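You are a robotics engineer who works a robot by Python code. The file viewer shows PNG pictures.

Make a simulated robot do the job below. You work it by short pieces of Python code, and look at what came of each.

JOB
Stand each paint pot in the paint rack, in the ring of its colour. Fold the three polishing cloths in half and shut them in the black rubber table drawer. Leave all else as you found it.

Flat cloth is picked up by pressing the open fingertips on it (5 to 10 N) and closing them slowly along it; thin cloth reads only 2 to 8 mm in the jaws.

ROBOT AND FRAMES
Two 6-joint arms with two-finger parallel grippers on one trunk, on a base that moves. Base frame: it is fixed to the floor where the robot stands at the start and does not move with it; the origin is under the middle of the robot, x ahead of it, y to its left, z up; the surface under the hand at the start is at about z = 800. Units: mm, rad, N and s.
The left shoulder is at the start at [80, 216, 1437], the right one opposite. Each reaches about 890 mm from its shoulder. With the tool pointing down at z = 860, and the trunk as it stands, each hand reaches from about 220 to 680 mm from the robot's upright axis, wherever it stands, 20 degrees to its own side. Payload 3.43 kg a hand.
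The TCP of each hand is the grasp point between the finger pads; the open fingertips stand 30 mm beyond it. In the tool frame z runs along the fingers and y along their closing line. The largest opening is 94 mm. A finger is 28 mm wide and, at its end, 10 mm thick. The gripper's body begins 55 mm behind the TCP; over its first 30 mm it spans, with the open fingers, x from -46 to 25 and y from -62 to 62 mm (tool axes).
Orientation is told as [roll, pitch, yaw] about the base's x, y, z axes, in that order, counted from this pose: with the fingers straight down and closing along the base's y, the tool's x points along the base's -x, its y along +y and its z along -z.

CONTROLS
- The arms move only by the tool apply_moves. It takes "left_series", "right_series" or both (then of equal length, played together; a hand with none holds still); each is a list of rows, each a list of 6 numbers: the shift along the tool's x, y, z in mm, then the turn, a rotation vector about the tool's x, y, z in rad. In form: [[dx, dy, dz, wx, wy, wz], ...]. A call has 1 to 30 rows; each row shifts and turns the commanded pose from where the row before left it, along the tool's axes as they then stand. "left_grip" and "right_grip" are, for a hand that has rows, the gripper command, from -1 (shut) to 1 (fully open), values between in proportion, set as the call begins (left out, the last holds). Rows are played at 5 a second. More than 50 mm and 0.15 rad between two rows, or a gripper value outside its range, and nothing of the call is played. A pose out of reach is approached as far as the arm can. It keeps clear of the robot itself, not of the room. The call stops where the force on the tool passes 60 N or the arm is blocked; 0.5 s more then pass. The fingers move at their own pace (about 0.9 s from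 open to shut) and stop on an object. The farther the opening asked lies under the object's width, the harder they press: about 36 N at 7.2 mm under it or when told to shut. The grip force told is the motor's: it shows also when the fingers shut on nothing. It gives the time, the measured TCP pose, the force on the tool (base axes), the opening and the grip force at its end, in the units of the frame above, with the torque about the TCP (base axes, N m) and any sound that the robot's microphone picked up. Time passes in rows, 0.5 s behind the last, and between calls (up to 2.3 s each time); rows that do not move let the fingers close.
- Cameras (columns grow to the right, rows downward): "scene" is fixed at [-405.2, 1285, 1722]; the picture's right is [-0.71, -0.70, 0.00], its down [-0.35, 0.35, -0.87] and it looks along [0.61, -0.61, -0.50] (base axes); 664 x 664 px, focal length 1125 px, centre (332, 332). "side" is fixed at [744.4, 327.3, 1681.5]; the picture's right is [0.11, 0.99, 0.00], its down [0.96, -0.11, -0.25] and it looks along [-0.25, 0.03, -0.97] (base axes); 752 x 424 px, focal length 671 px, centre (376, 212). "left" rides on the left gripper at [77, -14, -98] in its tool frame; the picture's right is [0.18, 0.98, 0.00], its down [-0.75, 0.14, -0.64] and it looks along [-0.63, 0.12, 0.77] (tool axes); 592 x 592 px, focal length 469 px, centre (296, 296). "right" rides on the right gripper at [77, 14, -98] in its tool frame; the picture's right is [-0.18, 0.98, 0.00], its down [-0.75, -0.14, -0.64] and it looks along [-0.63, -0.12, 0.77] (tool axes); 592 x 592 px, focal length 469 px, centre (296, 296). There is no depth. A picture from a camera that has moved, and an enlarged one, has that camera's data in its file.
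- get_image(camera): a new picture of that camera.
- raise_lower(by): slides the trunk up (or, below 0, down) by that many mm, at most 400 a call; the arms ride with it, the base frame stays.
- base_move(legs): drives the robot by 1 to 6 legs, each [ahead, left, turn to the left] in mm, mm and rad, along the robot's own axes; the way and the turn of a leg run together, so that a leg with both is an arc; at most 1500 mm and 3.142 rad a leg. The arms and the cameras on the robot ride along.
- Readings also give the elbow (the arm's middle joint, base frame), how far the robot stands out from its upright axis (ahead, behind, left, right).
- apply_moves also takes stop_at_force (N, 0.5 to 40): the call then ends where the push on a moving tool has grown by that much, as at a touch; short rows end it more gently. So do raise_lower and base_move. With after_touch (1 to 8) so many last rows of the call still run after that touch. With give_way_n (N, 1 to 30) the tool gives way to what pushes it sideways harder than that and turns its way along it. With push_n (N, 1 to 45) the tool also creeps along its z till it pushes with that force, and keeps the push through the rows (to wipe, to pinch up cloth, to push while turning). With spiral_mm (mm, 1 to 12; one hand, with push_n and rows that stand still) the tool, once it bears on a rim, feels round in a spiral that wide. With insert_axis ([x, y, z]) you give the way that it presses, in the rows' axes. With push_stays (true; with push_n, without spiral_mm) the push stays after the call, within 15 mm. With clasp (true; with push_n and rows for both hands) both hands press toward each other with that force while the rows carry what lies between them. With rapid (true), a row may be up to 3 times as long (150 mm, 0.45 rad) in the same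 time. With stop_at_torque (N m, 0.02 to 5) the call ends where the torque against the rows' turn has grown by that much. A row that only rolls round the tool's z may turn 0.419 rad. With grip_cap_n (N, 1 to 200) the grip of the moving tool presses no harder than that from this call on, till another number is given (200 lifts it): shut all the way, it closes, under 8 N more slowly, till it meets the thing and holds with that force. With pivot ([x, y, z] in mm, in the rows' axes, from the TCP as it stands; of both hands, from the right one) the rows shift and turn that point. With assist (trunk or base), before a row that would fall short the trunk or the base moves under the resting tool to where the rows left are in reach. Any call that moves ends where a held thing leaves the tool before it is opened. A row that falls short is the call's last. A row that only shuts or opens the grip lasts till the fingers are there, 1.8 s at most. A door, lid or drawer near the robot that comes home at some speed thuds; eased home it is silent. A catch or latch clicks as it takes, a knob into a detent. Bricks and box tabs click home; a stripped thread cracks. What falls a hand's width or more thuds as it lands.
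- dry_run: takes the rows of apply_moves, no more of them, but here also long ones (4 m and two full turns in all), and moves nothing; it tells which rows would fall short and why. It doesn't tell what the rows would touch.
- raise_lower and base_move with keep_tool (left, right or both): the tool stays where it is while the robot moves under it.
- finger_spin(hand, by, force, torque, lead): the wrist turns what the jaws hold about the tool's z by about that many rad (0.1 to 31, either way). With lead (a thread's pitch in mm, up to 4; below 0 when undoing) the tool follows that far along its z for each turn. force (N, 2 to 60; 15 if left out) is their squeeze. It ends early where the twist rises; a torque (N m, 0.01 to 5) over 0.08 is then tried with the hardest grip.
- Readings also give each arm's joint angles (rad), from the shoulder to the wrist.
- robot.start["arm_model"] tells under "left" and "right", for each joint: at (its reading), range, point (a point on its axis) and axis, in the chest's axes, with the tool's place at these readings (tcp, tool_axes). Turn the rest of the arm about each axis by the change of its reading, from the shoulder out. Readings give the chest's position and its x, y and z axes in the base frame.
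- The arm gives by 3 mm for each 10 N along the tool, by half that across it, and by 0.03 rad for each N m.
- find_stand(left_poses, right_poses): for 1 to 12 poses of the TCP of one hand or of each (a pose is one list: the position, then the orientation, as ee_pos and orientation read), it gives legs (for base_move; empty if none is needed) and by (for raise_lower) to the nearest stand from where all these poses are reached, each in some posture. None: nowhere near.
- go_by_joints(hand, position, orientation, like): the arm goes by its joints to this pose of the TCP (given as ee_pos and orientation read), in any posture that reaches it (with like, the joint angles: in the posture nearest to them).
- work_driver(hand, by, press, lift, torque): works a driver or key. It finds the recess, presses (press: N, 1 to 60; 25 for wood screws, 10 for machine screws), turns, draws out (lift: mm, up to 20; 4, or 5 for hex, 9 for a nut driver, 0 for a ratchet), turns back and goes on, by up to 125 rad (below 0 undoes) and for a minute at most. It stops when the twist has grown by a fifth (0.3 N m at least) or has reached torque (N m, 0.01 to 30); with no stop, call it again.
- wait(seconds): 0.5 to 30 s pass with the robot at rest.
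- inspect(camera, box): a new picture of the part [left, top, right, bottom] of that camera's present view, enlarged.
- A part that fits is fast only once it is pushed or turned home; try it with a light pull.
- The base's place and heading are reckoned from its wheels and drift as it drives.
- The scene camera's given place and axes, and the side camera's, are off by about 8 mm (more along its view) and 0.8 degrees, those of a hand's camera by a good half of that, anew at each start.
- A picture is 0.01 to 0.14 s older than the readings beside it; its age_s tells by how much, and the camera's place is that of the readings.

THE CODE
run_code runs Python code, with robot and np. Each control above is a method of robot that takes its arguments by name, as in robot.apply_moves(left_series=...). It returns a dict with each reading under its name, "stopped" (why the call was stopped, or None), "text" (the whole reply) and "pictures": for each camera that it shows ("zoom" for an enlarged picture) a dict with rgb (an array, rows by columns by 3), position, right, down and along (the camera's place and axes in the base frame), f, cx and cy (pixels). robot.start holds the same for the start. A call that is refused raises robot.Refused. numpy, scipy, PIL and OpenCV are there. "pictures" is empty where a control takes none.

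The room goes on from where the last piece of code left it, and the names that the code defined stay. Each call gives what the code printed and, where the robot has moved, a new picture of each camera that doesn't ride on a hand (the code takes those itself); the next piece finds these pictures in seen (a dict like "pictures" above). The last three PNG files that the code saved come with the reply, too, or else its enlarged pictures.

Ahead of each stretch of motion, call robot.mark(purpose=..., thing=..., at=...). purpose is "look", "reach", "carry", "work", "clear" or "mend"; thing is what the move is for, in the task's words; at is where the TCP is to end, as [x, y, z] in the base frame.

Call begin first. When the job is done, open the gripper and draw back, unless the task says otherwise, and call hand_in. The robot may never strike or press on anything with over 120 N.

Request:
begin()

```text
The code runs in /workdir/runs/start0.
time: 0.0
left_ee_pos: [270.8, 280.8, 983.9]
left_orientation: [0.0, -0.002, 0.0]
left_ft_force: [0.0, 0.0, 0.0]
left_ft_torque: [0.0, 0.0, 0.0]
left_grip_width: 93.9
left_finger_force: 0.1
left_joint angles: [0.33, -0.386, 0.0, 2.396, 0.0, -2.009, -0.33]
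left_elbow: [-17.0, 183.0, 1088.0]
right_ee_pos: [528.1, 65.6, 1001.4]
right_orientation: [0.0, 0.0, 0.0]
right_ft_force: [0.0, 0.0, 0.0]
right_ft_torque: [0.0, 0.0, 0.0]
right_grip_width: 93.9
right_finger_force: 0.0
right_joint angles: [-0.56, 0.531, 0.0, 1.354, 0.0, -1.885, 0.56]
right_elbow: [262.0, -101.0, 1144.0]
trunk travel left (down, up): [-769.0, 71.0]
robot x, y, heading: [2.1, 4.1, -0.003]
stands out: [580.0, 330.0, 340.0, 310.0]
chest position: [0.2, 0.1, 1437.1]
chest axes: [[1.0, 0.0, -0.0002], [0.0, 1.0, -0.0001], [0.0002, 0.0001, 1.0]]
at 0 s; pictures: scene, side
```

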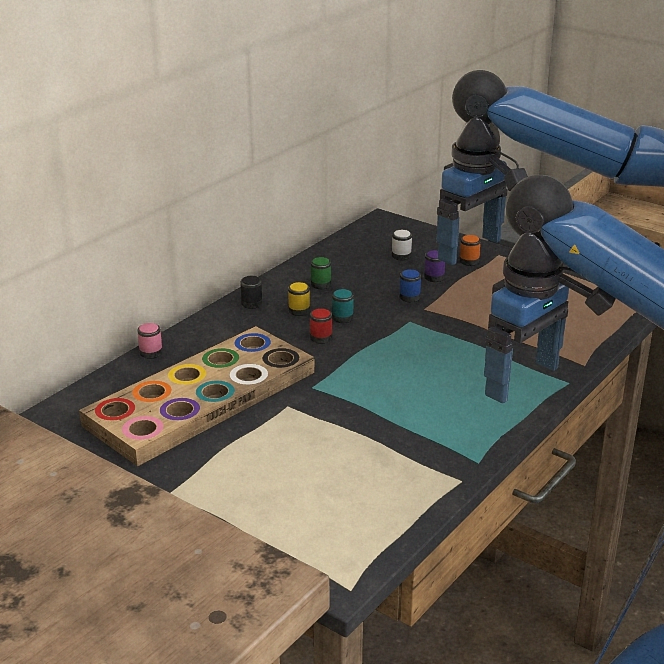

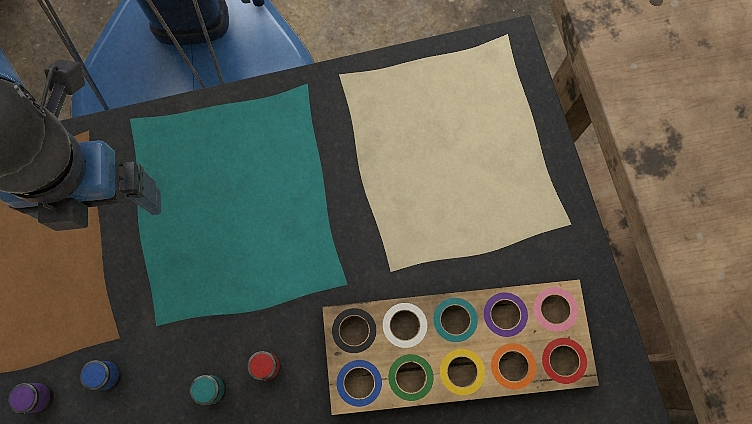

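```python
import numpy as np, cv2, json
from PIL import Image
print(robot.start.keys())
for k,v in robot.start.items():
    if k not in('pictures','text'): print(k, v)
P={}
for c in ['scene','side','left','right']:
    r=robot.get_image(camera=c)
    p=r['pictures'][c]; P[c]=p
    print(c,{k:v for k,v in p.items() if k!='rgb'})
Image.fromarray(P['left']['rgb']).save('l.png'); Image.fromarray(P['right']['rgb']).save('r.png')
```

```text
dict_keys(['stopped', 'text', 'time', 'left_ee_pos', 'left_orientation', 'left_ft_force', 'left_ft_torque', 'left_grip_width', 'left_finger_force', 'left_joint angles', 'left_elbow', 'right_ee_pos', 'right_orientation', 'right_ft_force', 'right_ft_torque', 'right_grip_width', 'right_finger_force', 'right_joint angles', 'right_elbow', 'trunk travel left (down, up)', 'robot x, y, heading', 'stands out', 'chest position', 'chest axes', 'pictures', 'arm_model'])
stopped None
time 0.0
left_ee_pos [270.8, 280.8, 983.9]
left_orientation [0.0, -0.002, 0.0]
left_ft_force [0.0, 0.0, 0.0]
left_ft_torque [0.0, 0.0, 0.0]
left_grip_width 93.9
left_finger_force 0.1
left_joint angles [0.33, -0.386, 0.0, 2.396, 0.0, -2.009, -0.33]
left_elbow [-17.0, 183.0, 1088.0]
right_ee_pos [528.1, 65.6, 1001.4]
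right_orientation [0.0, 0.0, 0.0]
right_ft_force [0.0, 0.0, 0.0]
right_ft_torque [0.0, 0.0, 0.0]
right_grip_width 93.9
right_finger_force 0.0
right_joint angles [-0.56, 0.531, 0.0, 1.354, 0.0, -1.885, 0.56]
right_elbow [262.0, -101.0, 1144.0]
trunk travel left (down, up) [-769.0, 71.0]
robot x, y, heading [2.1, 4.1, -0.003]
stands out [580.0, 330.0, 340.0, 310.0]
chest position [0.2, 0.1, 1437.1]
chest axes [[1.0, 0.0, -0.0002], [0.0, 1.0, -0.0001], [0.0002, 0.0001, 1.0]]
arm_model {'left': {'at': [0.32934, -0.38572, 0.0, 2.39564, 0.00052, -2.00835, -0.32969], 'range': [[-1.8675, 1.8675], [-1.15192, 2.16421], [0.0, 0.0], [0.03491, 2.56563], [-2.86234, 2.86234], [-2.00713, 2.00713], [-3.00197, 3.00197]], 'point': [[79.7, 215.5, 102.1], [79.8, 215.5, 0.2], [41.1, 202.3, -100.5], [-16.8, 182.5, -349.5], [85.1, 217.4, -339.8], [270.1, 280.6, -247.9], [270.2, 280.6, -317.9]], 'axis': [[-0.0002, -0.0001, 1.0], [0.3235, -0.9462, 0.0], [0.0, 0.0, 0.0], [0.3235, -0.9462, 0.0], [-0.8564, -0.2928, -0.4253], [0.3233, -0.9463, 0.0004], [-0.0017, -0.0001, 1.0]], 'slides': [False, False, False, False, False, False, False], 'tcp': [270.4, 280.6, -452.9], 'tool_axes': [[-1.0, 0.0004, -0.0017], [0.0004, 1.0, 0.0001], [0.0017, 0.0001, -1.0]]}, 'right': {'at': [-0.5606, 0.53093, 0.0, 1.35455, -0.00017, -1.88565, 0.56095], 'range': [[-1.8675, 1.8675], [-1.15192, 2.16421], [0.0, 0.0], [0.03491, 2.56563], [-2.86234, 2.86234], [-2.00713, 2.00713], [-3.00197, 3.00197]], 'point': [[79.7, -215.7, 102.1], [79.8, -215.7, 0.2], [126.4, -186.4, -93.5], [262.3, -101.1, -293.5], [353.8, -43.7, -297.3], [527.7, 65.5, -230.4], [527.7, 65.5, -300.4]], 'axis': [[0.0002, 0.0001, -1.0], [0.5318, -0.8469, 0.0], [0.0, 0.0, 0.0], [0.5318, -0.8469, 0.0], [0.8052, 0.5056, 0.3098], [0.5317, -0.8469, 0.0002], [0.0003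, -0.0001, -1.0]], 'slides': [False, False, False, False, False, False, False], 'tcp': [527.7, 65.5, -435.4], 'tool_axes': [[-1.0, 0.0003, -0.0003], [0.0003, 1.0, -0.0001], [0.0003, -0.0001, -1.0]]}}
scene {'position': array([-405.2, 1285. , 1722. ]), 'right': array([-0.7097, -0.7045,  0.    ]), 'down': array([-0.3517,  0.3543, -0.8665]), 'along': array([ 0.6104, -0.615 , -0.4992]), 'f': 1124.6, 'cx': 332.0, 'cy': 332.0, 'age_s': 0.044}
side {'position': array([ 744.4,  327.3, 1681.5]), 'right': array([0.1094, 0.994 , 0.    ]), 'down': array([ 0.9619, -0.1059, -0.2521]), 'along': array([-0.2506,  0.0276, -0.9677]), 'f': 671.1, 'cx': 376.0, 'cy': 212.0, 'age_s': 0.066}
left {'position': array([ 194. ,  267.1, 1081.4]), 'right': array([-1.832e-01,  9.831e-01, -6.000e-04]), 'down': array([0.7526, 0.1406, 0.6434]), 'along': array([ 0.6326,  0.1174, -0.7655]), 'f': 469.1, 'cx': 296.0, 'cy': 296.0, 'age_s': 0.038}
right {'position': array([ 451.1,   79.3, 1100.4]), 'right': array([ 1.849e-01,  9.828e-01, -4.000e-04]), 'down': array([ 0.7533, -0.1414,  0.6424]), 'along': array([ 0.6312, -0.1191, -0.7664]), 'f': 469.1, 'cx': 296.0, 'cy': 296.0, 'age_s': 0.04}
at 0 s; pictures: l.png, r.png
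```

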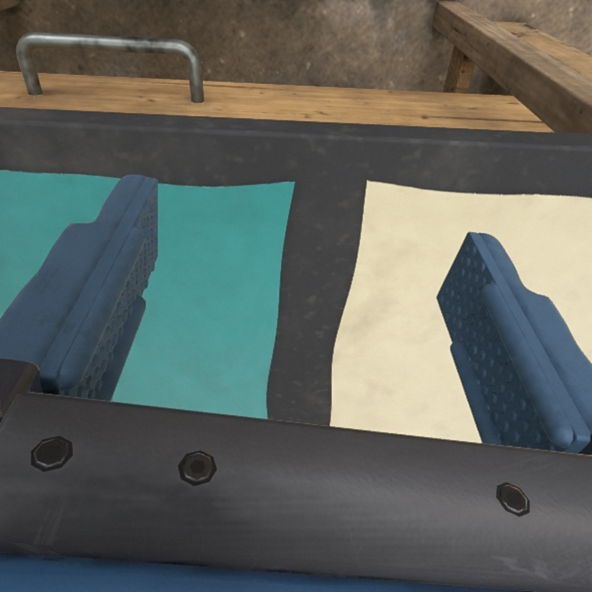

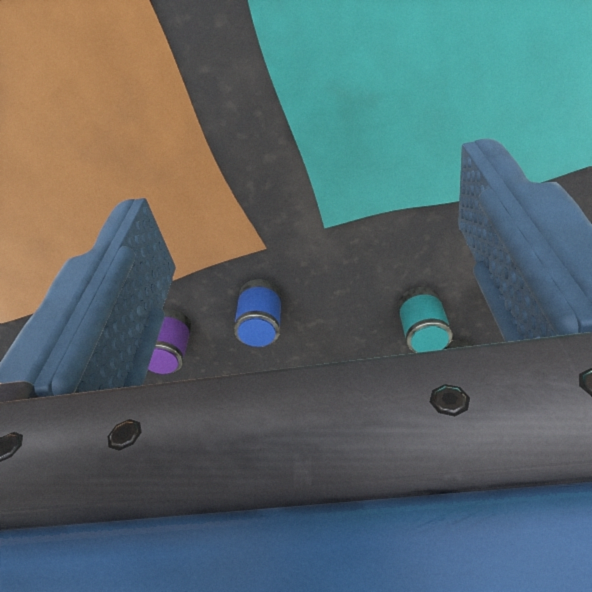

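```python
def zoom(cam,box,name):
    r=robot.inspect(camera=cam,box=box); p=r['pictures']['zoom']
    Image.fromarray(p['rgb']).save(name); print(name,p['rgb'].shape,{k:v for k,v in p.items() if k!='rgb'})
    return p
Z={}
Z['sc_pots']=zoom('scene',[225,200,495,360],'a.png')
Z['sc_rack']=zoom('scene',[70,300,330,480],'b.png')
Z['sd_rack']=zoom('side',[310,265,610,424],'c.png')
```

```text
a.png (664, 664, 3) {'position': array([-405.2, 1285. , 1722. ]), 'right': array([-0.7097, -0.7045,  0.    ]), 'down': array([-0.3517,  0.3543, -0.8665]), 'along': array([ 0.6104, -0.615 , -0.4992]), 'f': 2765.7, 'cx': 263.1, 'cy': 459.9, 'age_s': 0.044}
b.png (664, 664, 3) {'position': array([-405.2, 1285. , 1722. ]), 'right': array([-0.7097, -0.7045,  0.    ]), 'down': array([-0.3517,  0.3543, -0.8665]), 'along': array([ 0.6104, -0.615 , -0.4992]), 'f': 2872.0, 'cx': 669.1, 'cy': 183.9, 'age_s': 0.044}
c.png (424, 752, 3) {'position': array([ 744.4,  327.3, 1681.5]), 'right': array([0.1094, 0.994 , 0.    ]), 'down': array([ 0.9619, -0.1059, -0.2521]), 'along': array([-0.2506,  0.0276, -0.9677]), 'f': 1682.3, 'cx': 165.4, 'cy': -107.4, 'age_s': 0.066}
at 0 s; pictures: a.png, b.png, c.png
```

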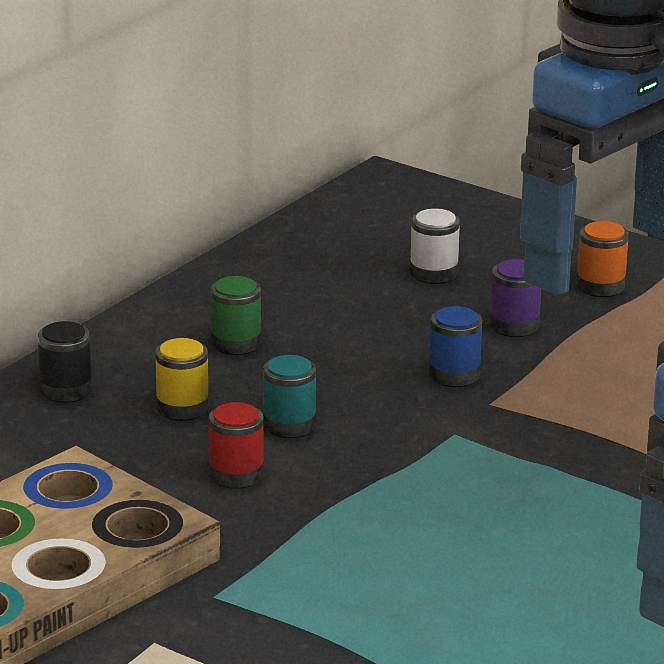

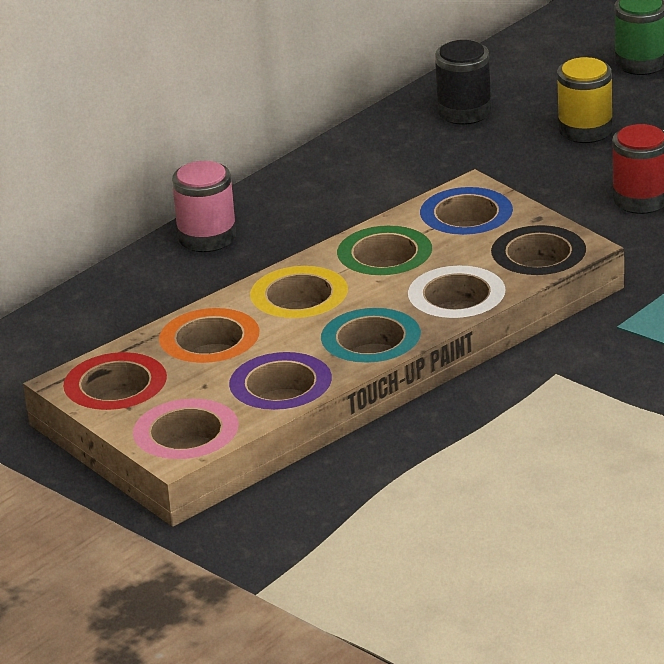

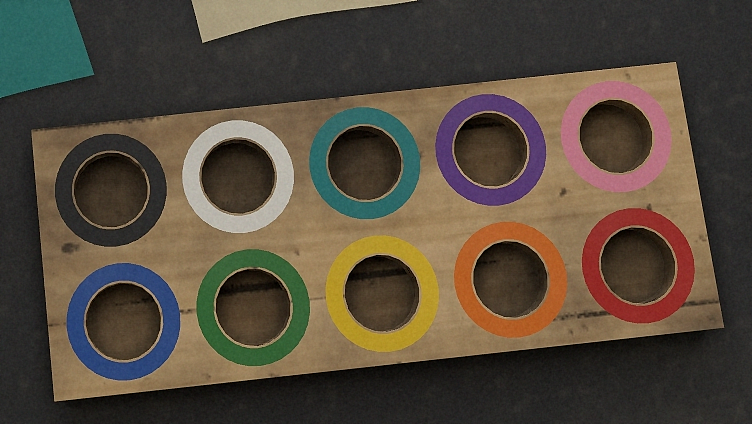

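```python
def ray(p,u,v):
    d=np.array(p['along'])+np.array(p['right'])*(u-p['cx'])/p['f']+np.array(p['down'])*(v-p['cy'])/p['f']
    return np.array(p['position'],float), d/np.linalg.norm(d)
def onz(p,u,v,z):
    o,d=ray(p,u,v); return o+d*(z-o[2])/d[2]
def proj(p,X):
    q=np.array(X,float)-p['position']; z=q@p['along']
    return np.array([p['cx']+p['f']*(q@p['right'])/z, p['cy']+p['f']*(q@p['down'])/z]).T
def tri(*obs):
    A=np.zeros((3,3));b=np.zeros(3);R=[]
    for p,u,v in obs:
        o,d=ray(p,u,v);M=np.eye(3)-np.outer(d,d);A+=M;b+=M@o;R.append((o,M))
    X=np.linalg.solve(A,b); return X,[round(float(np.linalg.norm(M@(X-o))),1) for o,M in R]
np.set_printoptions(precision=1,suppress=True,linewidth=160)
sc,sd,L,Rr=P['scene'],P['side'],P['left'],P['right']
print('teal FL',tri((sc,313,387),(sd,347,285)))
print('teal FR',tri((sc,410,322),(sd,157,325),(Rr,325,228)))
print('teal NR',tri((sc,569,382),(sd,131,118)))
print('teal NL',tri((sc,479,463),(sd,307,85),(L,294,182)))
print('cream FR',tri((sc,288,407),(sd,391,271)))
print('cream NR',tri((sc,461,482),(sd,340,74),(L,367,180)))
print('cream NL',tri((sc,352,591),(sd,508,35)))
print('brown FL',tri((sc,425,308),(sd,119,338),(Rr,266,249)))
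print('brown NL',tri((sc,584,365),(sd,89,131)))
a,b,c=Z['sc_pots'],Z['sc_rack'],Z['sd_rack']
holes_sc=dict(blue=(466,210),green=(384,250),yellow=(299,292),orange=(209,335),red=(115,380),black=(538,250),white=(456,291),teal=(370,334),purple=(280,380),pink=(185,428))
holes_sd=dict(blue=(123,321),green=(253,307),yellow=(382,293),orange=(510,279),red=(638,265),black=(110,190),white=(238,176),teal=(364,163),purple=(490,150),pink=(616,137))
for k in holes_sc: print(k,tri((b,*holes_sc[k]),(c,*holes_sd[k])))
print('red',tri((a,236,412),(sd,263,366)))
print('teal',tri((a,290,364),(sd,205,391),(Rr,430,338)))
print('blue',tri((a,456,316),(sd,95,376),(Rr,257,331)))
print('purple',tri((a,516,268),(sd,24,399),(Rr,164,361)))
Z['sc_dr']=zoom('scene',[380,330,664,640],'a.png')
Z['sc_br']=zoom('scene',[410,190,664,400],'b.png')
Z['sd_l']=zoom('side',[0,250,300,424],'c.png')
```

```text
teal FL (array([611.8, 302.7, 812.6]), [1.5, 1.5])
teal FR (array([633.1,  61.1, 816.1]), [3.4, 5.8, 7.3])
teal NR (array([346.7,  26.9, 814.4]), [2.9, 2.9])
teal NL (array([321.7, 281. , 814.1]), [6.6, 6.4, 9.3])
cream FR (array([600.4, 362.8, 810.9]), [0.1, 0.1])
cream NR (array([311.8, 327.6, 814.3]), [4.6, 4.6, 6.6])
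cream NL (array([273.8, 570.2, 805.2]), [1.7, 1.7])
brown FL (array([643.4,  13.9, 818.1]), [5.6, 7.0, 9.8])
brown NL (array([359.1, -31.6, 813.2]), [2.9, 2.9])
blue (array([737.7, 307.6, 840.3]), [0.3, 0.3])
green (array([738.4, 371.4, 839.2]), [0.7, 0.7])
yellow (array([738.8, 435.1, 837.9]), [1.0, 1.0])
orange (array([739.4, 498.8, 837.3]), [1.5, 1.5])
red (array([739.9, 562.7, 836.8]), [1.9, 1.9])
black (array([674.4, 307.5, 839. ]), [0.0, 0.0])
white (array([674.7, 371.5, 838.7]), [0.4, 0.4])
teal (array([675.4, 435. , 837.9]), [0.9, 0.9])
purple (array([676. , 498.8, 836.7]), [1.2, 1.2])
pink (array([676.7, 563. , 835.8]), [1.5, 1.5])
red (array([704.5, 194.5, 860.8]), [2.0, 2.0])
teal (array([721.5, 126.8, 857.2]), [6.5, 5.8, 9.9])
blue (array([690. ,  -1.3, 857.4]), [7.3, 6.1, 11.1])
purple (array([708.3, -83.8, 857.7]), [9.1, 5.8, 12.9])
a.png (664, 664, 3) {'position': array([-405.2, 1285. , 1722. ]), 'right': array([-0.7, -0.7,  0. ]), 'down': array([-0.4,  0.4, -0.9]), 'along': array([ 0.6, -0.6, -0.5]), 'f': 2408.8, 'cx': -47.1, 'cy': 4.3, 'age_s': 0.044}
b.png (664, 664, 3) {'position': array([-405.2, 1285. , 1722. ]), 'right': array([-0.7, -0.7,  0. ]), 'down': array([-0.4,  0.4, -0.9]), 'along': array([ 0.6, -0.6, -0.5]), 'f': 2939.9, 'cx': -203.9, 'cy': 428.7, 'age_s': 0.044}
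c.png (424, 752, 3) {'position': array([ 744.4,  327.3, 1681.5]), 'right': array([0.1, 1. , 0. ]), 'down': array([ 1. , -0.1, -0.3]), 'along': array([-0.3,  0. , -1. ]), 'f': 1635.4, 'cx': 916.2, 'cy': -92.6, 'age_s': 0.066}
at 0 s; pictures: a.png, b.png, c.png
```

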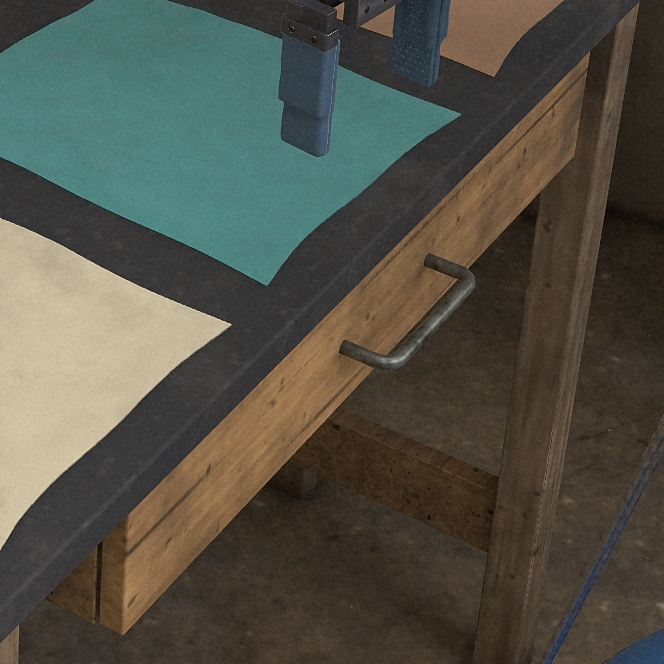

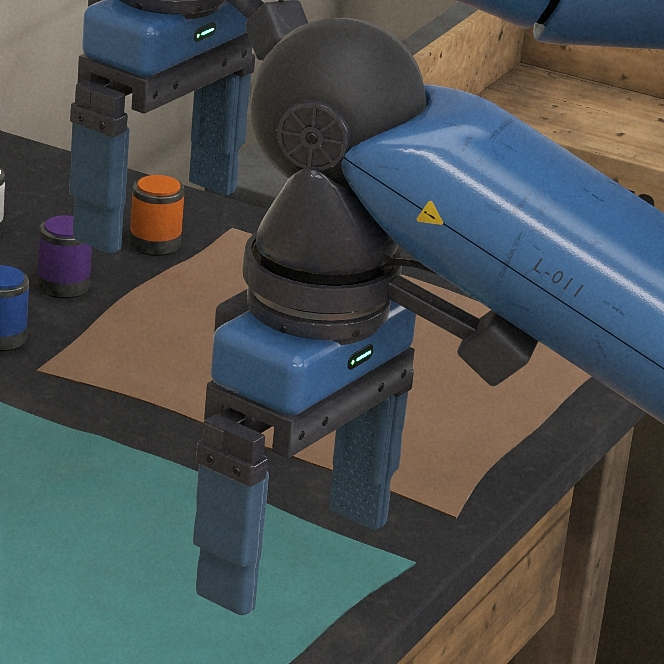

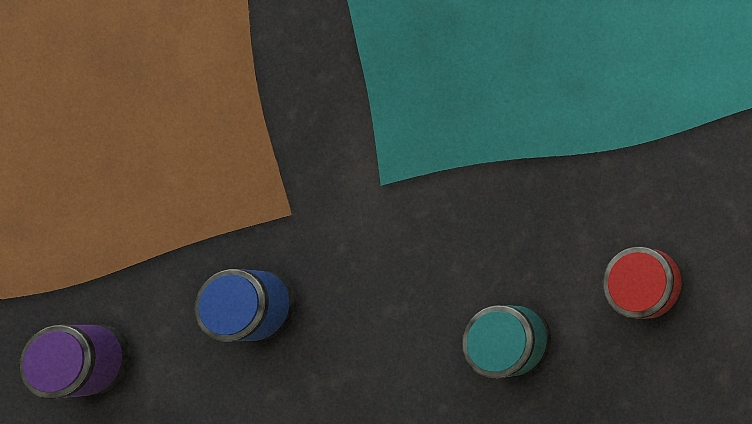

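```python
from scipy.spatial.transform import Rotation as Rot
from scipy.optimize import least_squares
R0=np.diag([-1.,1,-1])
def ori2R(o): return Rot.from_euler('xyz',o).as_matrix()@R0
def R2ori(R): return Rot.from_matrix(R@R0.T).as_euler('xyz')
pots_sc=dict(pink=(149.3,328.5),black=(251,280.5),green=(321,261.5),yellow=(298.7,287),red=(321,312.6),teal=(342.8,293),blue=(410.5,273.5),purple=(435,254),white=(402,233.5),orange=(470,238.5))
for k,v in pots_sc.items(): print(k,onz(sc,*v,857))
for n,uv in dict(tblBR=(378,208),tblBL=(18,414),tblFL=(346,624),tblFR=(660,315)).items(): print(n,onz(sc,*uv,810))
for n,uv in dict(tblFL=(531,15),tblF=(60,121),tblL=(668,423)).items(): print(n,onz(sd,*uv,810))
d=Z['sc_dr']
print('handle L root',tri((d,343,347),(L,197,100)))
print('handle R root',tri((d,428,260),(L,35,93)))
Z['t']=zoom('side',[0,0,340,190],'a.png')
Z['t2']=zoom('scene',[480,320,580,420],'b.png')
Z['t3']=zoom('scene',[420,180,520,280],'c.png')
```

```text
pink [861. 411. 857.]
black [870.4 192.3 857. ]
green [838.   59.4 857. ]
yellow [796.8 152.3 857. ]
red [708.4 187.8 857. ]
teal [730.2 116.  857. ]
blue [698.  -15.2 857. ]
purple [ 717.3 -102.   857. ]
white [ 814.8 -124.7  857. ]
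orange [ 713.7 -195.1  857. ]
tblBR [ 995.9 -257.9  810. ]
tblBL [864.4 648.6 810. ]
tblFL [237.4 615.3 810. ]
tblFR [ 361.6 -264.4  810. ]
tblFL [249.3 608.4 810. ]
tblF [340.6 -70.5 810. ]
tblL [827.2 682.6 810. ]
handle L root (array([304.5, 215.9, 741. ]), [7.1, 7.1])
handle R root (array([316. , 108.1, 749.2]), [8.5, 8.5])
a.png (424, 752, 3) {'position': array([ 744.4,  327.3, 1681.5]), 'right': array([0.1, 1. , 0. ]), 'down': array([ 1. , -0.1, -0.3]), 'along': array([-0.3,  0. , -1. ]), 'f': 1484.4, 'cx': 831.6, 'cy': 468.9, 'age_s': 0.066}
b.png (664, 664, 3) {'position': array([-405.2, 1285. , 1722. ]), 'right': array([-0.7, -0.7,  0. ]), 'down': array([-0.4,  0.4, -0.9]), 'along': array([ 0.6, -0.6, -0.5]), 'f': 7467.3, 'cx': -982.7, 'cy': 79.7, 'age_s': 0.044}
c.png (664, 664, 3) {'position': array([-405.2, 1285. , 1722. ]), 'right': array([-0.7, -0.7,  0. ]), 'down': array([-0.4,  0.4, -0.9]), 'along': array([ 0.6, -0.6, -0.5]), 'f': 7467.3, 'cx': -584.3, 'cy': 1009.3, 'age_s': 0.044}
at 0 s; pictures: a.png, b.png, c.png
```

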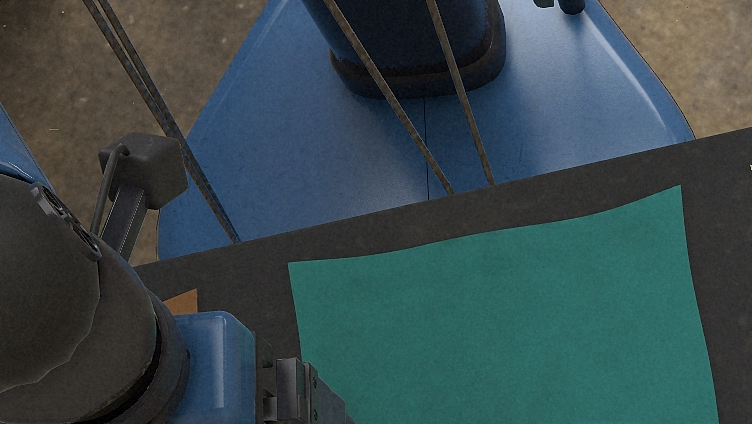

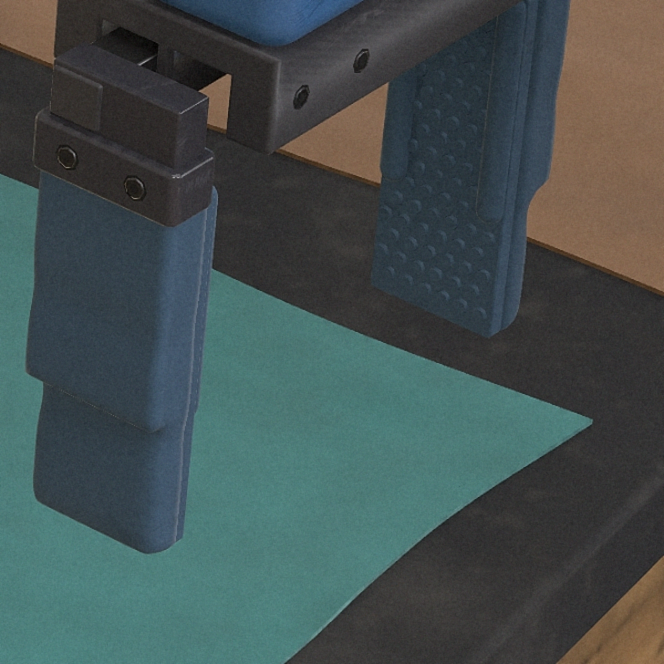

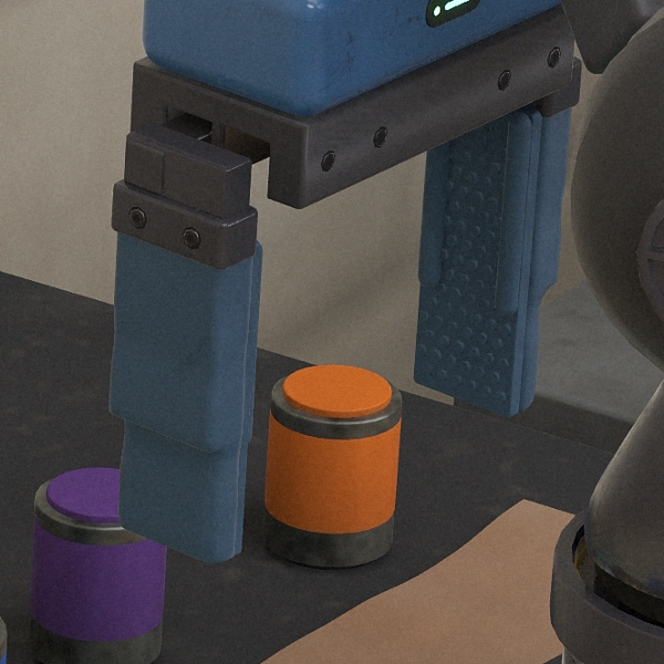

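```python
def plane_from(p,a,b):
    o,d1=ray(p,*a);_,d2=ray(p,*b);n=np.cross(d1,d2);return o,n/np.linalg.norm(n)
def onplane(p,u,v,o2,n):
    o,d=ray(p,u,v);return o+d*((o2-o)@n)/(d@n)
o2,n=plane_from(sc,(664,535),(595,664))
t=Z['t']
for nm,pts in dict(r1=[(328,0),(450,191)],r2=[(431,0),(492,184)],r3=[(88,0),(238,243)]).items():
    print(nm,[onplane(t,*q,o2,n) for q in pts])
for z in (100,200,300,400): print(z,'column front',onz(t,425,98,z),'base',onz(t,693,140,z),onz(t,160,240,z))
Z['t2']=zoom('scene',[540,500,664,664],'b.png')
Z['t3']=zoom('side',[100,0,300,110],'c.png')
```

```text
r1 [array([124.3,  37.8, 750.6]), array([169.7,  66.6, 528.4])]
r2 [array([114.6, 103.9, 723.8]), array([163.3, 100.7, 520.7])]
r3 [array([ 144.7, -102.7,  807.4]), array([ 206.5, -104.5,  547.2])]
100 column front [-166.2  -54.1  100. ] base [-77.6 254.9 100. ] [ -19.1 -363.6  100. ]
200 column front [-108.6  -30.   200. ] base [-25.6 259.5 200. ] [  29.2 -320.   200. ]
300 column front [-51.   -5.9 300. ] base [ 26.3 264.1 300. ] [  77.4 -276.3  300. ]
400 column front [  6.5  18.2 400. ] base [ 78.3 268.6 400. ] [ 125.7 -232.6  400. ]
b.png (664, 664, 3) {'position': array([-405.2, 1285. , 1722. ]), 'right': array([-0.7, -0.7,  0. ]), 'down': array([-0.4,  0.4, -0.9]), 'along': array([ 0.6, -0.6, -0.5]), 'f': 4553.2, 'cx': -680.2, 'cy': -680.2, 'age_s': 0.044}
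c.png (424, 752, 3) {'position': array([ 744.4,  327.3, 1681.5]), 'right': array([0.1, 1. , 0. ]), 'down': array([ 1. , -0.1, -0.3]), 'along': array([-0.3,  0. , -1. ]), 'f': 2523.5, 'cx': 1037.8, 'cy': 797.1, 'age_s': 0.066}
at 0 s; pictures: b.png, c.png
```

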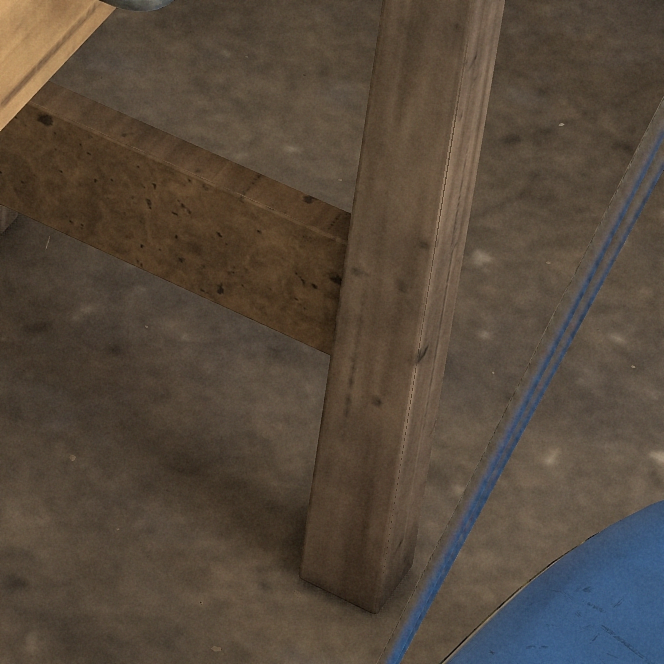

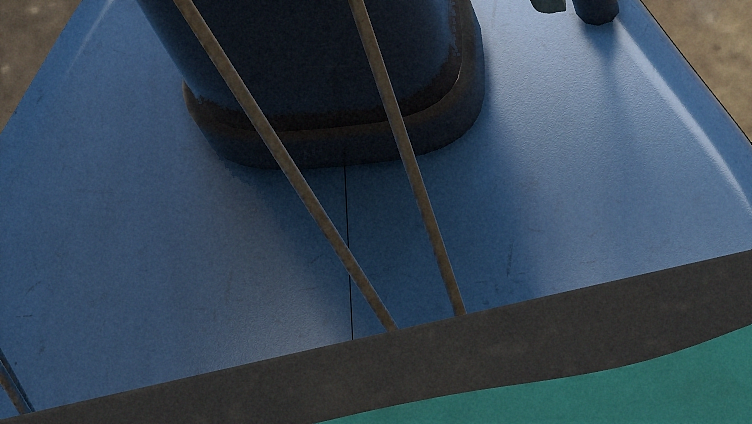

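```python
Z['t4']=zoom('side',[20,0,140,120],'a.png')
for z in (150,200,250): print(z,[onz(Z['t2'],*q,z) for q in [(442,664),(540,565),(664,500)]])
print('leg foot',onz(Z['t2'],376,613,0),onz(Z['t2'],301,579,0),onz(Z['t2'],414,565,0))
def mir(o,n): return o*[1,-1,1],n*[1,-1,1]
for nm3,p3 in dict(a=[(84,0),(165,130)],b=[(116,0),(172,125)]).items():
    om,nm_=mir(*plane_from(t,*p3))
    for nm,pts in dict(r1=[(328,0),(450,191)],r2=[(431,0),(492,184)]).items():
        X=[onplane(t,*q,om,nm_) for q in pts]
        print(nm3,nm,X,'scene px',[proj(sc,x) for x in X],'dist to scene plane',[round(float((x-o2)@n),1) for x in X])
```

```text
a.png (424, 752, 3) {'position': array([ 744.4,  327.3, 1681.5]), 'right': array([0.1, 1. , 0. ]), 'down': array([ 1. , -0.1, -0.3]), 'along': array([-0.3,  0. , -1. ]), 'f': 2371.3, 'cx': 1328.5, 'cy': 749.1, 'age_s': 0.066}
150 [array([ 285.3, -139.2,  150. ]), array([ 286.7, -224.5,  150. ]), array([ 267.5, -303. ,  150. ])]
200 [array([263.4, -93.9, 200. ]), array([ 264.7, -176.5,  200. ]), array([ 246.1, -252.5,  200. ])]
250 [array([241.4, -48.6, 250. ]), array([ 242.7, -128.5,  250. ]), array([ 224.7, -201.9,  250. ])]
leg foot [ 393.9 -281.     0. ] [ 434.3 -273.9    0. ] [ 398.7 -322.9    0. ]
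a r1 [array([196.1,  71.3, 858.3]), array([219.3,  89.1, 628. ])] scene px [array([643.9, 409.8]), array([602.1, 538. ])] dist to scene plane [99.7, 74.4]
a r2 [array([140.7, 113.1, 763.4]), array([190.5, 111.3, 575.1])] scene px [array([653.6, 496. ]), array([606.1, 581.9])] dist to scene plane [35.6, 40.4]
b r1 [array([181.8,  64.6, 836.9]), array([222.5,  90.6, 634.4])] scene px [array([653.4, 424.9]), array([600.2, 534.1])] dist to scene plane [79.9, 79.2]
b r2 [array([124.2, 107.2, 738.3]), array([193.8, 112.6, 581.7])] scene px [array([663.9, 513.9]), array([604.2, 577.9])] dist to scene plane [13.0, 45.3]
at 0 s; pictures: a.png
```

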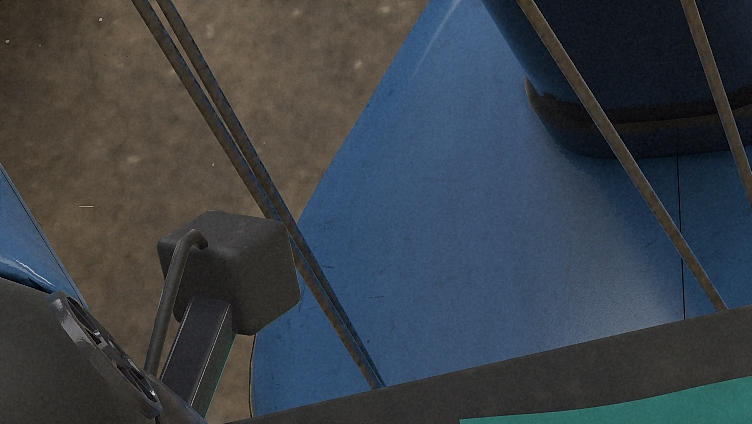

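```python
S=dict(robot.start)
def pose(h): return np.array(S[h+'_ee_pos'],float), ori2R(S[h+'_orientation'])
def row(p0,Ra,p1,Rb):
    return list(Ra.T@(np.array(p1,float)-p0))+list(Rot.from_matrix(Ra.T@Rb).as_rotvec())
p0,Ra=pose('left')
for tgt in ([200,103,720],[140,103,720],[140,0,720],[60,103,720],[60,0,720]):
    r=robot.dry_run(left_series=[row(p0,Ra,[270,250,720],Ra),row(np.array([270,250,720.]),Ra,tgt,Ra)])
    print(tgt,r['text'][:600]);print()
for tilt in (0,-0.35):
    poses=[[x,y,867,0,tilt,0] for x,y in [(861,411),(870,192),(815,-125),(714,-195),(740,563),(675,307)]]
    try: print(robot.find_stand(left_poses=poses)['text'])
    except Exception as e: print(e)
```

```text
[200, 103, 720] every row is in reach

[140, 103, 720] left hand would fall short: row 2 (row 2: the arm would meet the robot's body; short by 55.0 mm and 0.0 rad; no clear posture reaches the last pose from here; it does with the base -71.0 mm ahead and 71.0 to the left; it does with the tool turned by [-0.524, 0.0, 0.0] rad about the base axes; with assist the robot looks for a place from which the rows are in reach)

[140, 0, 720] left hand would fall short: row 2 (row 2: the arm would meet the robot's body; short by 129.0 mm and 0.0 rad; no clear posture reaches the last pose from here; it does with the base -100.0 mm ahead and 0.0 to the left; it does with the tool turned by [0.0, 0.524, 0.0] rad about the base axes; with assist the robot looks for a place from which the rows are in reach)

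[60, 103, 720] left hand would fall short: row 2 (row 2: the arm would meet the robot's body; short by 73.0 mm and 0.0 rad; no clear posture reaches the last pose from here; it does with the base -71.0 mm ahead and -71.0 to the left; with assist the robot looks for a place from which the rows are in reach)

[60, 0, 720] left hand would fall short: row 2 (row 2: the arm would meet the robot's body; short by 188.0 mm and 0.0 rad; no clear posture reaches the last pose from here; it does with the base -200.0 mm ahead and 0.0 to the left; with assist the robot looks for a place from which the rows are in reach)

legs: None
by: None
legs: [[75.0, 150.0, 0.0], [0.0, 0.0, -1.047]]
by: -200.0
at 0 s; pictures: scene, side
```

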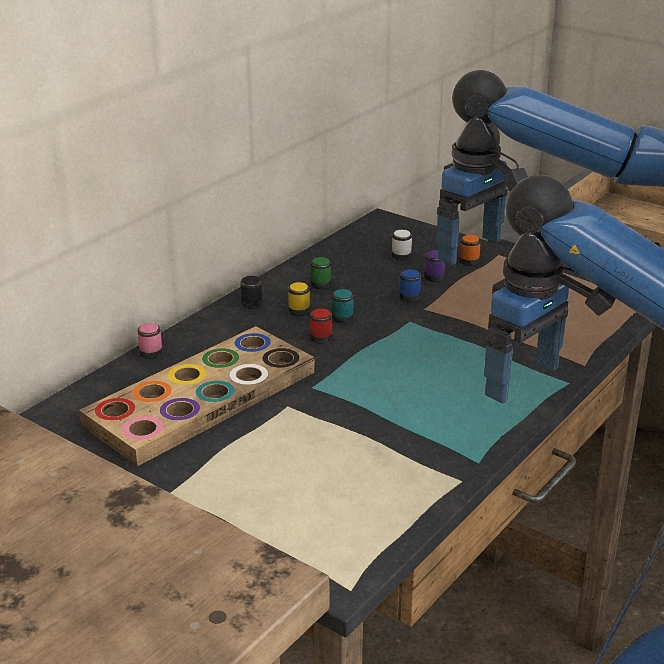

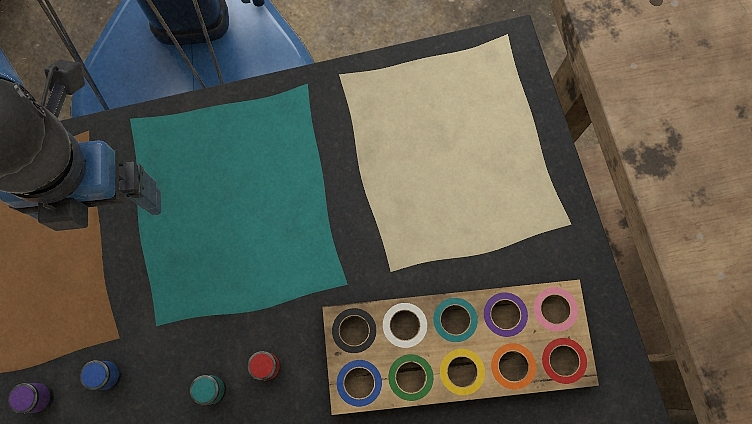

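```python
AM=robot.start['arm_model']
IDX=[0,1,3,4,5,6]
def fk(h,q):
    m=AM[h];R=np.eye(3);t=np.zeros(3);pts=[]
    for i in IDX:
        a=np.array(m['axis'][i]);a=a/np.linalg.norm(a);p=np.array(m['point'][i])
        pts.append(R@p+t)
        Ri=Rot.from_rotvec(a*(q[i]-m['at'][i])).as_matrix()
        t=t+R@(p-Ri@p);R=R@Ri
    return R@np.array(m['tcp'])+t, R@np.array(m['tool_axes']).T, pts
def Rz(a): return Rot.from_euler('z',a).as_matrix()
def ik(h,p,R,base,chz):
    # analytic; base=(x,y,yaw). returns q, margin dict, elbow(world)
    B=Rz(base[2]);c=np.array([base[0],base[1],chz])
    pl=B.T@(np.array(p,float)-c);Rl=B.T@R
    sg=1 if h=='left' else -1
    sh=np.array([79.8,215.6*sg,0.2]);w=pl-205*Rl[:,2]-sh
    az=np.arctan2(w[1],w[0]);r=np.hypot(w[0],w[1]);D=np.hypot(r,w[2])
    m=AM[h];l1=np.linalg.norm(np.array(m['point'][3])-m['point'][1]);l2=np.linalg.norm(np.array(m['point'][5])-m['point'][3])
    if D>l1+l2: return None,l1+l2-D,None,None
    e=np.pi-np.arccos((l1*l1+l2*l2-D*D)/(2*l1*l2))
    ang=np.arctan2(r,-w[2]);b=np.arccos((l1*l1+D*D-l2*l2)/(2*l1*D))
    q2=ang-b
    u=np.array([np.cos(az),np.sin(az),0]);el=sh+l1*(u*np.sin(q2)+np.array([0,0,-np.cos(q2)]))
    f=(w+sh-el)/l2;q6=np.arccos(np.clip(f@Rl[:,2],-1,1))
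    return dict(az=az,q2=q2,q4=e,q6=q6),l1+l2-D,2.007-q6,B@el+c
print(ik('left',[270.8,280.8,983.9],R0,(0,0,0),1437.1))
potsA={k:onz(sc,*v,857) for k,v in pots_sc.items()}
holesA={k:tri((b,*holes_sc[k]),(c,*holes_sd[k]))[0] for k in holes_sc}
res=[]
for tilt in (0.1,0.17,0.26,0.35):
  Rt=ori2R([0,-tilt,0]);best=[]
  for bx in (50,80,100):
    for by in (-40,0,40,80):
      for yaw in (0,-0.15,-0.3,-0.45,-0.6):
        for chz in (1200,1230,1260,1290):
          mr=1e9;mw=1e9;ez=1e9
          for X,zs in [(v,(851,915)) for v in potsA.values()]+[(v,(859,915)) for v in holesA.values()]:
            for z in zs:
              q,a1,a2,el=ik('left',np.array([X[0],X[1],z])-19*Rt[:,2],Rt,(bx,by,yaw),chz)
              mr=min(mr,a1)
              if q: mw=min(mw,a2);ez=min(ez,el[2])
          best.append((min(mr/100,mw),round(mr),round(mw,2),round(ez),bx,by,yaw,chz))
  best.sort(reverse=True)
  print(tilt)
  for yaw in (0,-0.15,-0.3,-0.45,-0.6):
    for bx in (50,80,100): print('  ',[x[1:] for x in best if x[6]==yaw and x[4]==bx][0],end='')
    print()
print('right bench',[onz(sc,*uv,z) for uv in [(568,186),(592,172),(610,215),(660,236)] for z in (800,900)])
print('left bench',[onz(sc,328,573,z) for z in (850,900,950)], tri((sc,217,617),(sd,656,2)))
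```

```text
({'az': np.float64(0.32895820143955634), 'q2': np.float64(-0.2821366606322644), 'q4': np.float64(2.175899919635419), 'q6': np.float64(1.8937632590031548)}, np.float64(364.0183756846434), np.float64(0.11323674099684533), array([ -16.2,  182.8, 1087.4]))
0.1
   (-71, np.float64(-0.08), 933, 50, 0, 0, 1200)   (-45, np.float64(-0.14), 916, 80, 0, 0, 1200)   (-27, np.float64(-0.17), 910, 100, -40, 0, 1200)
   (-38, np.float64(-0.14), 917, 50, 0, -0.15, 1200)   (-18, np.float64(-0.13), 923, 80, 0, -0.15, 1230)   (-8, np.float64(-0.09), 937, 100, 0, -0.15, 1260)
   (-15, np.float64(-0.19), 904, 50, 0, -0.3, 1200)   (-1, np.float64(-0.1), 936, 80, 0, -0.3, 1260)   (8, np.float64(-0.04), 953, 100, 0, -0.3, 1290)
   (-3, np.float64(-0.09), 936, 50, 40, -0.45, 1260)   (5, np.float64(-0.04), 954, 80, 0, -0.45, 1290)   (6, np.float64(-0.05), 950, 100, -40, -0.45, 1290)
   (2, np.float64(-0.04), 955, 50, 40, -0.6, 1290)   (-4, np.float64(-0.05), 949, 80, -40, -0.6, 1290)   (12, np.float64(-0.08), 943, 100, -40, -0.6, 1290)
0.17
   (-58, np.float64(-0.04), 923, 50, 0, 0, 1200)   (-31, np.float64(-0.09), 912, 80, -40, 0, 1200)   (-13, np.float64(-0.13), 902, 100, -40, 0, 1200)
   (-24, np.float64(-0.1), 908, 50, 0, -0.15, 1200)   (-5, np.float64(-0.08), 915, 80, 0, -0.15, 1230)   (-3, np.float64(-0.02), 935, 100, -40, -0.15, 1260)
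   (-7, np.float64(-0.08), 918, 50, 0, -0.3, 1230)   (3, np.float64(0.04), 954, 80, 0, -0.3, 1290)   (6, np.float64(0.02), 952, 100, -40, -0.3, 1290)
   (0, np.float64(0.04), 954, 50, 40, -0.45, 1290)   (1, np.float64(0.03), 951, 80, -40, -0.45, 1290)   (18, np.float64(0.0), 945, 100, -40, -0.45, 1290)
   (15, np.float64(0.02), 949, 50, 40, -0.6, 1290)   (8, np.float64(0.0), 944, 80, -40, -0.6, 1290)   (23, np.float64(-0.02), 939, 100, -40, -0.6, 1290)
0.26
   (-42, np.float64(0.03), 916, 50, -40, 0, 1200)   (-14, np.float64(-0.03), 901, 80, -40, 0, 1200)   (-2, np.float64(0.01), 914, 100, -40, 0, 1230)
   (-8, np.float64(-0.04), 897, 50, 0, -0.15, 1200)   (3, np.float64(0.06), 930, 80, 0, -0.15, 1260)   (10, np.float64(0.12), 948, 100, 0, -0.15, 1290)
   (2, np.float64(0.07), 932, 50, 0, -0.3, 1260)   (19, np.float64(0.11), 947, 80, 0, -0.3, 1290)   (21, np.float64(0.1), 945, 100, -40, -0.3, 1290)
   (15, np.float64(0.11), 947, 50, 40, -0.45, 1290)   (16, np.float64(0.1), 945, 80, -40, -0.45, 1290)   (33, np.float64(0.07), 939, 100, -40, -0.45, 1290)
   (15, np.float64(0.1), 947, 50, 0, -0.6, 1290)   (22, np.float64(0.08), 939, 80, -40, -0.6, 1290)   (34, np.float64(0.06), 934, 100, -40, -0.6, 1290)
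0.35
   (-25, np.float64(0.09), 904, 50, -40, 0, 1200)   (2, np.float64(0.04), 891, 80, -40, 0, 1200)   (14, np.float64(0.08), 905, 100, -40, 0, 1230)
   (7, np.float64(0.03), 887, 50, 0, -0.15, 1200)   (17, np.float64(0.14), 922, 80, 0, -0.15, 1260)   (24, np.float64(0.2), 942, 100, 0, -0.15, 1290)
   (17, np.float64(0.14), 924, 50, 0, -0.3, 1260)   (34, np.float64(0.19), 941, 80, 0, -0.3, 1290)   (35, np.float64(0.17), 940, 100, -40, -0.3, 1290)
   (22, np.float64(0.2), 945, 50, 0, -0.45, 1290)   (30, np.float64(0.17), 939, 80, -40, -0.45, 1290)   (47, np.float64(0.15), 935, 100, -40, -0.45, 1290)
   (29, np.float64(0.18), 940, 50, 0, -0.6, 1290)   (31, np.float64(0.15), 934, 80, -40, -0.6, 1290)   (43, np.float64(0.13), 931, 100, -40, -0.6, 1290)
right bench [array([ 803.9, -643.5,  800. ]), array([ 672.8, -434.3,  900. ]), array([ 812.2, -746.5,  800. ]), array([ 680.2, -526.1,  900. ]), array([ 657.7, -576.8,  800. ]), array([ 542.4, -374.9,  900. ]), array([ 534.6, -559.5,  800. ]), array([ 432.7, -359.5,  900. ])]
left bench [array([279.2, 601.8, 850. ]), array([240., 641., 900.]), array([200.7, 680.2, 950. ])] (array([289.1, 755.2, 881.6]), [0.0, 0.0])
at 0 s; pictures: none, as the robot has not moved
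```

```python
from scipy.ndimage import map_coordinates, gaussian_filter
from scipy.optimize import minimize
SZ={'scene':(664,664),'side':(752,424),'left':(592,592),'right':(592,592)}
def zoomat(cam,p,uv,k):
    W,H=SZ[cam];w,h=W/k,H/k
    l=int(np.clip(uv[0]-w/2,0,W-w));t_=int(np.clip(uv[1]-h/2,0,H-h))
    z=robot.inspect(camera=cam,box=[l,t_,int(l+w),int(t_+h)])['pictures']['zoom']
    return z
def tobase(z,p,uv): return np.array([p['cx']+(uv[0]-z['cx'])*p['f']/z['f'],p['cy']+(uv[1]-z['cy'])*p['f']/z['f']])
TH=np.linspace(0,2*np.pi,90,endpoint=False)
def circ(X,r): return np.array(X,float)+r*np.stack([np.cos(TH),np.sin(TH),0*TH],1)
def samp(img,p,X):
    uv=proj(p,X)-0.5
    return np.stack([map_coordinates(img[...,i],[uv[:,1],uv[:,0]],order=1,mode='nearest') for i in range(3)],1)
def fitcirc(p,X,kind,search=6,r0=None):
    img=gaussian_filter(p['rgb'].astype(float),(1,1,0));X=np.array(X,float)
    def sco(v,d):
        C=np.array([v[0],v[1],X[2]])
        if kind=='lid':
            r=v[2];ref=np.median(samp(img,p,circ(C,r*0.6)),0);T=max(20,0.3*np.linalg.norm(ref))
            D=lambda rr:np.minimum(np.linalg.norm(samp(img,p,circ(C,rr))-ref,axis=1),T)/T
            return (D(r+d)-D(r-d)).mean()
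        ro,ri=v[2],v[3];ref=np.median(samp(img,p,circ(C,(ro+ri)/2)),0);T=40
        D=lambda rr:np.minimum(np.linalg.norm(samp(img,p,circ(C,rr))-ref,axis=1),T)/T
        return ((D(ro+d)-D(ro-d)).mean()+(D(ri-d)-D(ri+d)).mean())/2
    r0=r0 or ([14.5] if kind=='lid' else [27.5,19.5])
    g=np.arange(-search,search+.1,1.5)
    best=max(([X[0]+a,X[1]+b_]+r0 for a in g for b_ in g),key=lambda v:sco(v,1.6))
    for d in (1.2,0.7):
        sim=np.array([best]+[np.array(best)+0.6*e for e in np.eye(len(best))])
        o=minimize(lambda v:-sco(v,d),best,method='Nelder-Mead',options=dict(initial_simplex=sim,xatol=.02,fatol=1e-4));best=o.x
    return np.array([best[0],best[1],X[2]]),best[2:],-o.fun
def draw(p,C,rs,size=150):
    im=p['rgb'].copy()
    for r in rs:
        for q in proj(p,circ(C,r))[::3]: cv2.circle(im,(int(q[0]),int(q[1])),1,(255,0,255),-1)
    c_=proj(p,C);hw=int(np.abs(proj(p,circ(C,max(rs)))-c_).max()*1.3)
    return cv2.resize(cv2.getRectSubPix(im,(2*hw,2*hw),(float(c_[0]),float(c_[1]))),(size,size),interpolation=cv2.INTER_AREA)
def sheet(tiles,name,n=6):
    while len(tiles)%n: tiles=tiles+[np.zeros_like(tiles[0])]
    Image.fromarray(np.vstack([np.hstack(tiles[i:i+n]) for i in range(0,len(tiles),n)])).save(name)
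OBS=[];tiles=[]
def observe(cam,p,name,X,kind,k=5,search=6):
    z=zoomat(cam,p,proj(p,X),k);C,rs,s=fitcirc(z,X,kind,search)
    tiles.append(draw(z,C,rs));return proj(p,C),C,rs,s
for k in holes_sc:
    for cam,p,z0,uv in (('scene',sc,b,holes_sc[k]),('side',sd,c,holes_sd[k])):
        u,C,rs,s=observe(cam,p,k,onz(z0,*uv,838),'ring',search=3);OBS.append((cam,'h_'+k,u));print(cam,k,C,rs,round(s,2))
for cam,p,dd in (('scene',sc,pots_sc),('side',sd,dict(red=(263,366),teal=(205,391),blue=(95,376),purple=(24,399))),('right',Rr,dict(teal=(430,338),blue=(257,331)))):
    for k,uv in dd.items():
        u,C,rs,s=observe(cam,p,k,onz(p,*uv,857),'lid',k=6 if cam!='right' else 4);OBS.append((cam,'p_'+k,u));print(cam,k,C,rs,round(s,2))
sheet(tiles,'a.png')
```

```text
scene blue [740.3 305.6 838. ] [27.4 20.6] 0.88
side blue [737.8 307.5 838. ] [27.  19.9] 0.92
scene green [740.  370.6 838. ] [27.4 20.5] 0.88
side green [738.1 371.  838. ] [27.3 19.5] 0.91
scene yellow [739.8 435.5 838. ] [27.7 20.3] 0.89
side yellow [738.2 434.5 838. ] [27.3 19.4] 0.92
scene orange [739.5 500.4 838. ] [27.7 20.3] 0.89
side orange [738.4 497.5 838. ] [27.4 19.7] 0.92
scene red [739.3 565.2 838. ] [27.6 20.4] 0.88
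side red [738.8 560.9 838. ] [27.4 19.8] 0.91
scene black [675.5 306.1 838. ] [27.5 20.5] 0.94
side black [674.5 307.7 838. ] [27.3 19.7] 0.94
scene white [675.2 370.9 838. ] [27.8 20.2] 0.91
side white [674.4 371.5 838. ] [27.3 19.8] 0.94
scene teal [675.1 436.  838. ] [27.5 20.5] 0.89
side teal [675.1 434.7 838. ] [27.2 19.8] 0.92
scene purple [674.9 500.8 838. ] [27.5 20.4] 0.91
side purple [675.2 498.  838. ] [27.1 19.5] 0.93
scene pink [674.6 565.7 838. ] [28.1 19.9] 0.88
side pink [675.5 561.2 838. ] [27.6 19.3] 0.93
scene pink [863.  410.2 857. ] [14.6] 0.54
scene black [873.2 190.7 857. ] [14.2] 0.67
scene green [839.1  58.4 857. ] [14.8] 0.68
scene yellow [797.2 151.4 857. ] [14.5] 0.81
scene red [706.8 189.4 857. ] [14.5] 0.78
scene teal [728.5 117.4 857. ] [14.7] 0.77
scene blue [697.3 -15.2 857. ] [14.6] 0.73
scene purple [ 716.3 -102.1  857. ] [14.6] 0.48
scene white [ 814.6 -125.4  857. ] [14.6] 0.81
scene orange [ 712.4 -196.1  857. ] [14.5] 0.69
side red [705.  193.4 857. ] [14.1] 0.94
side teal [725.7 123.6 857. ] [14.2] 0.94
side blue [694.   -6.3 857. ] [14.2] 0.93
side purple [711.5 -91.1 857. ] [14.3] 0.91
right teal [711.4 130.3 857. ] [13.8] 0.73
right blue [680.4   6.9 857. ] [13.8] 0.9
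at 0 s; pictures: a.png
```

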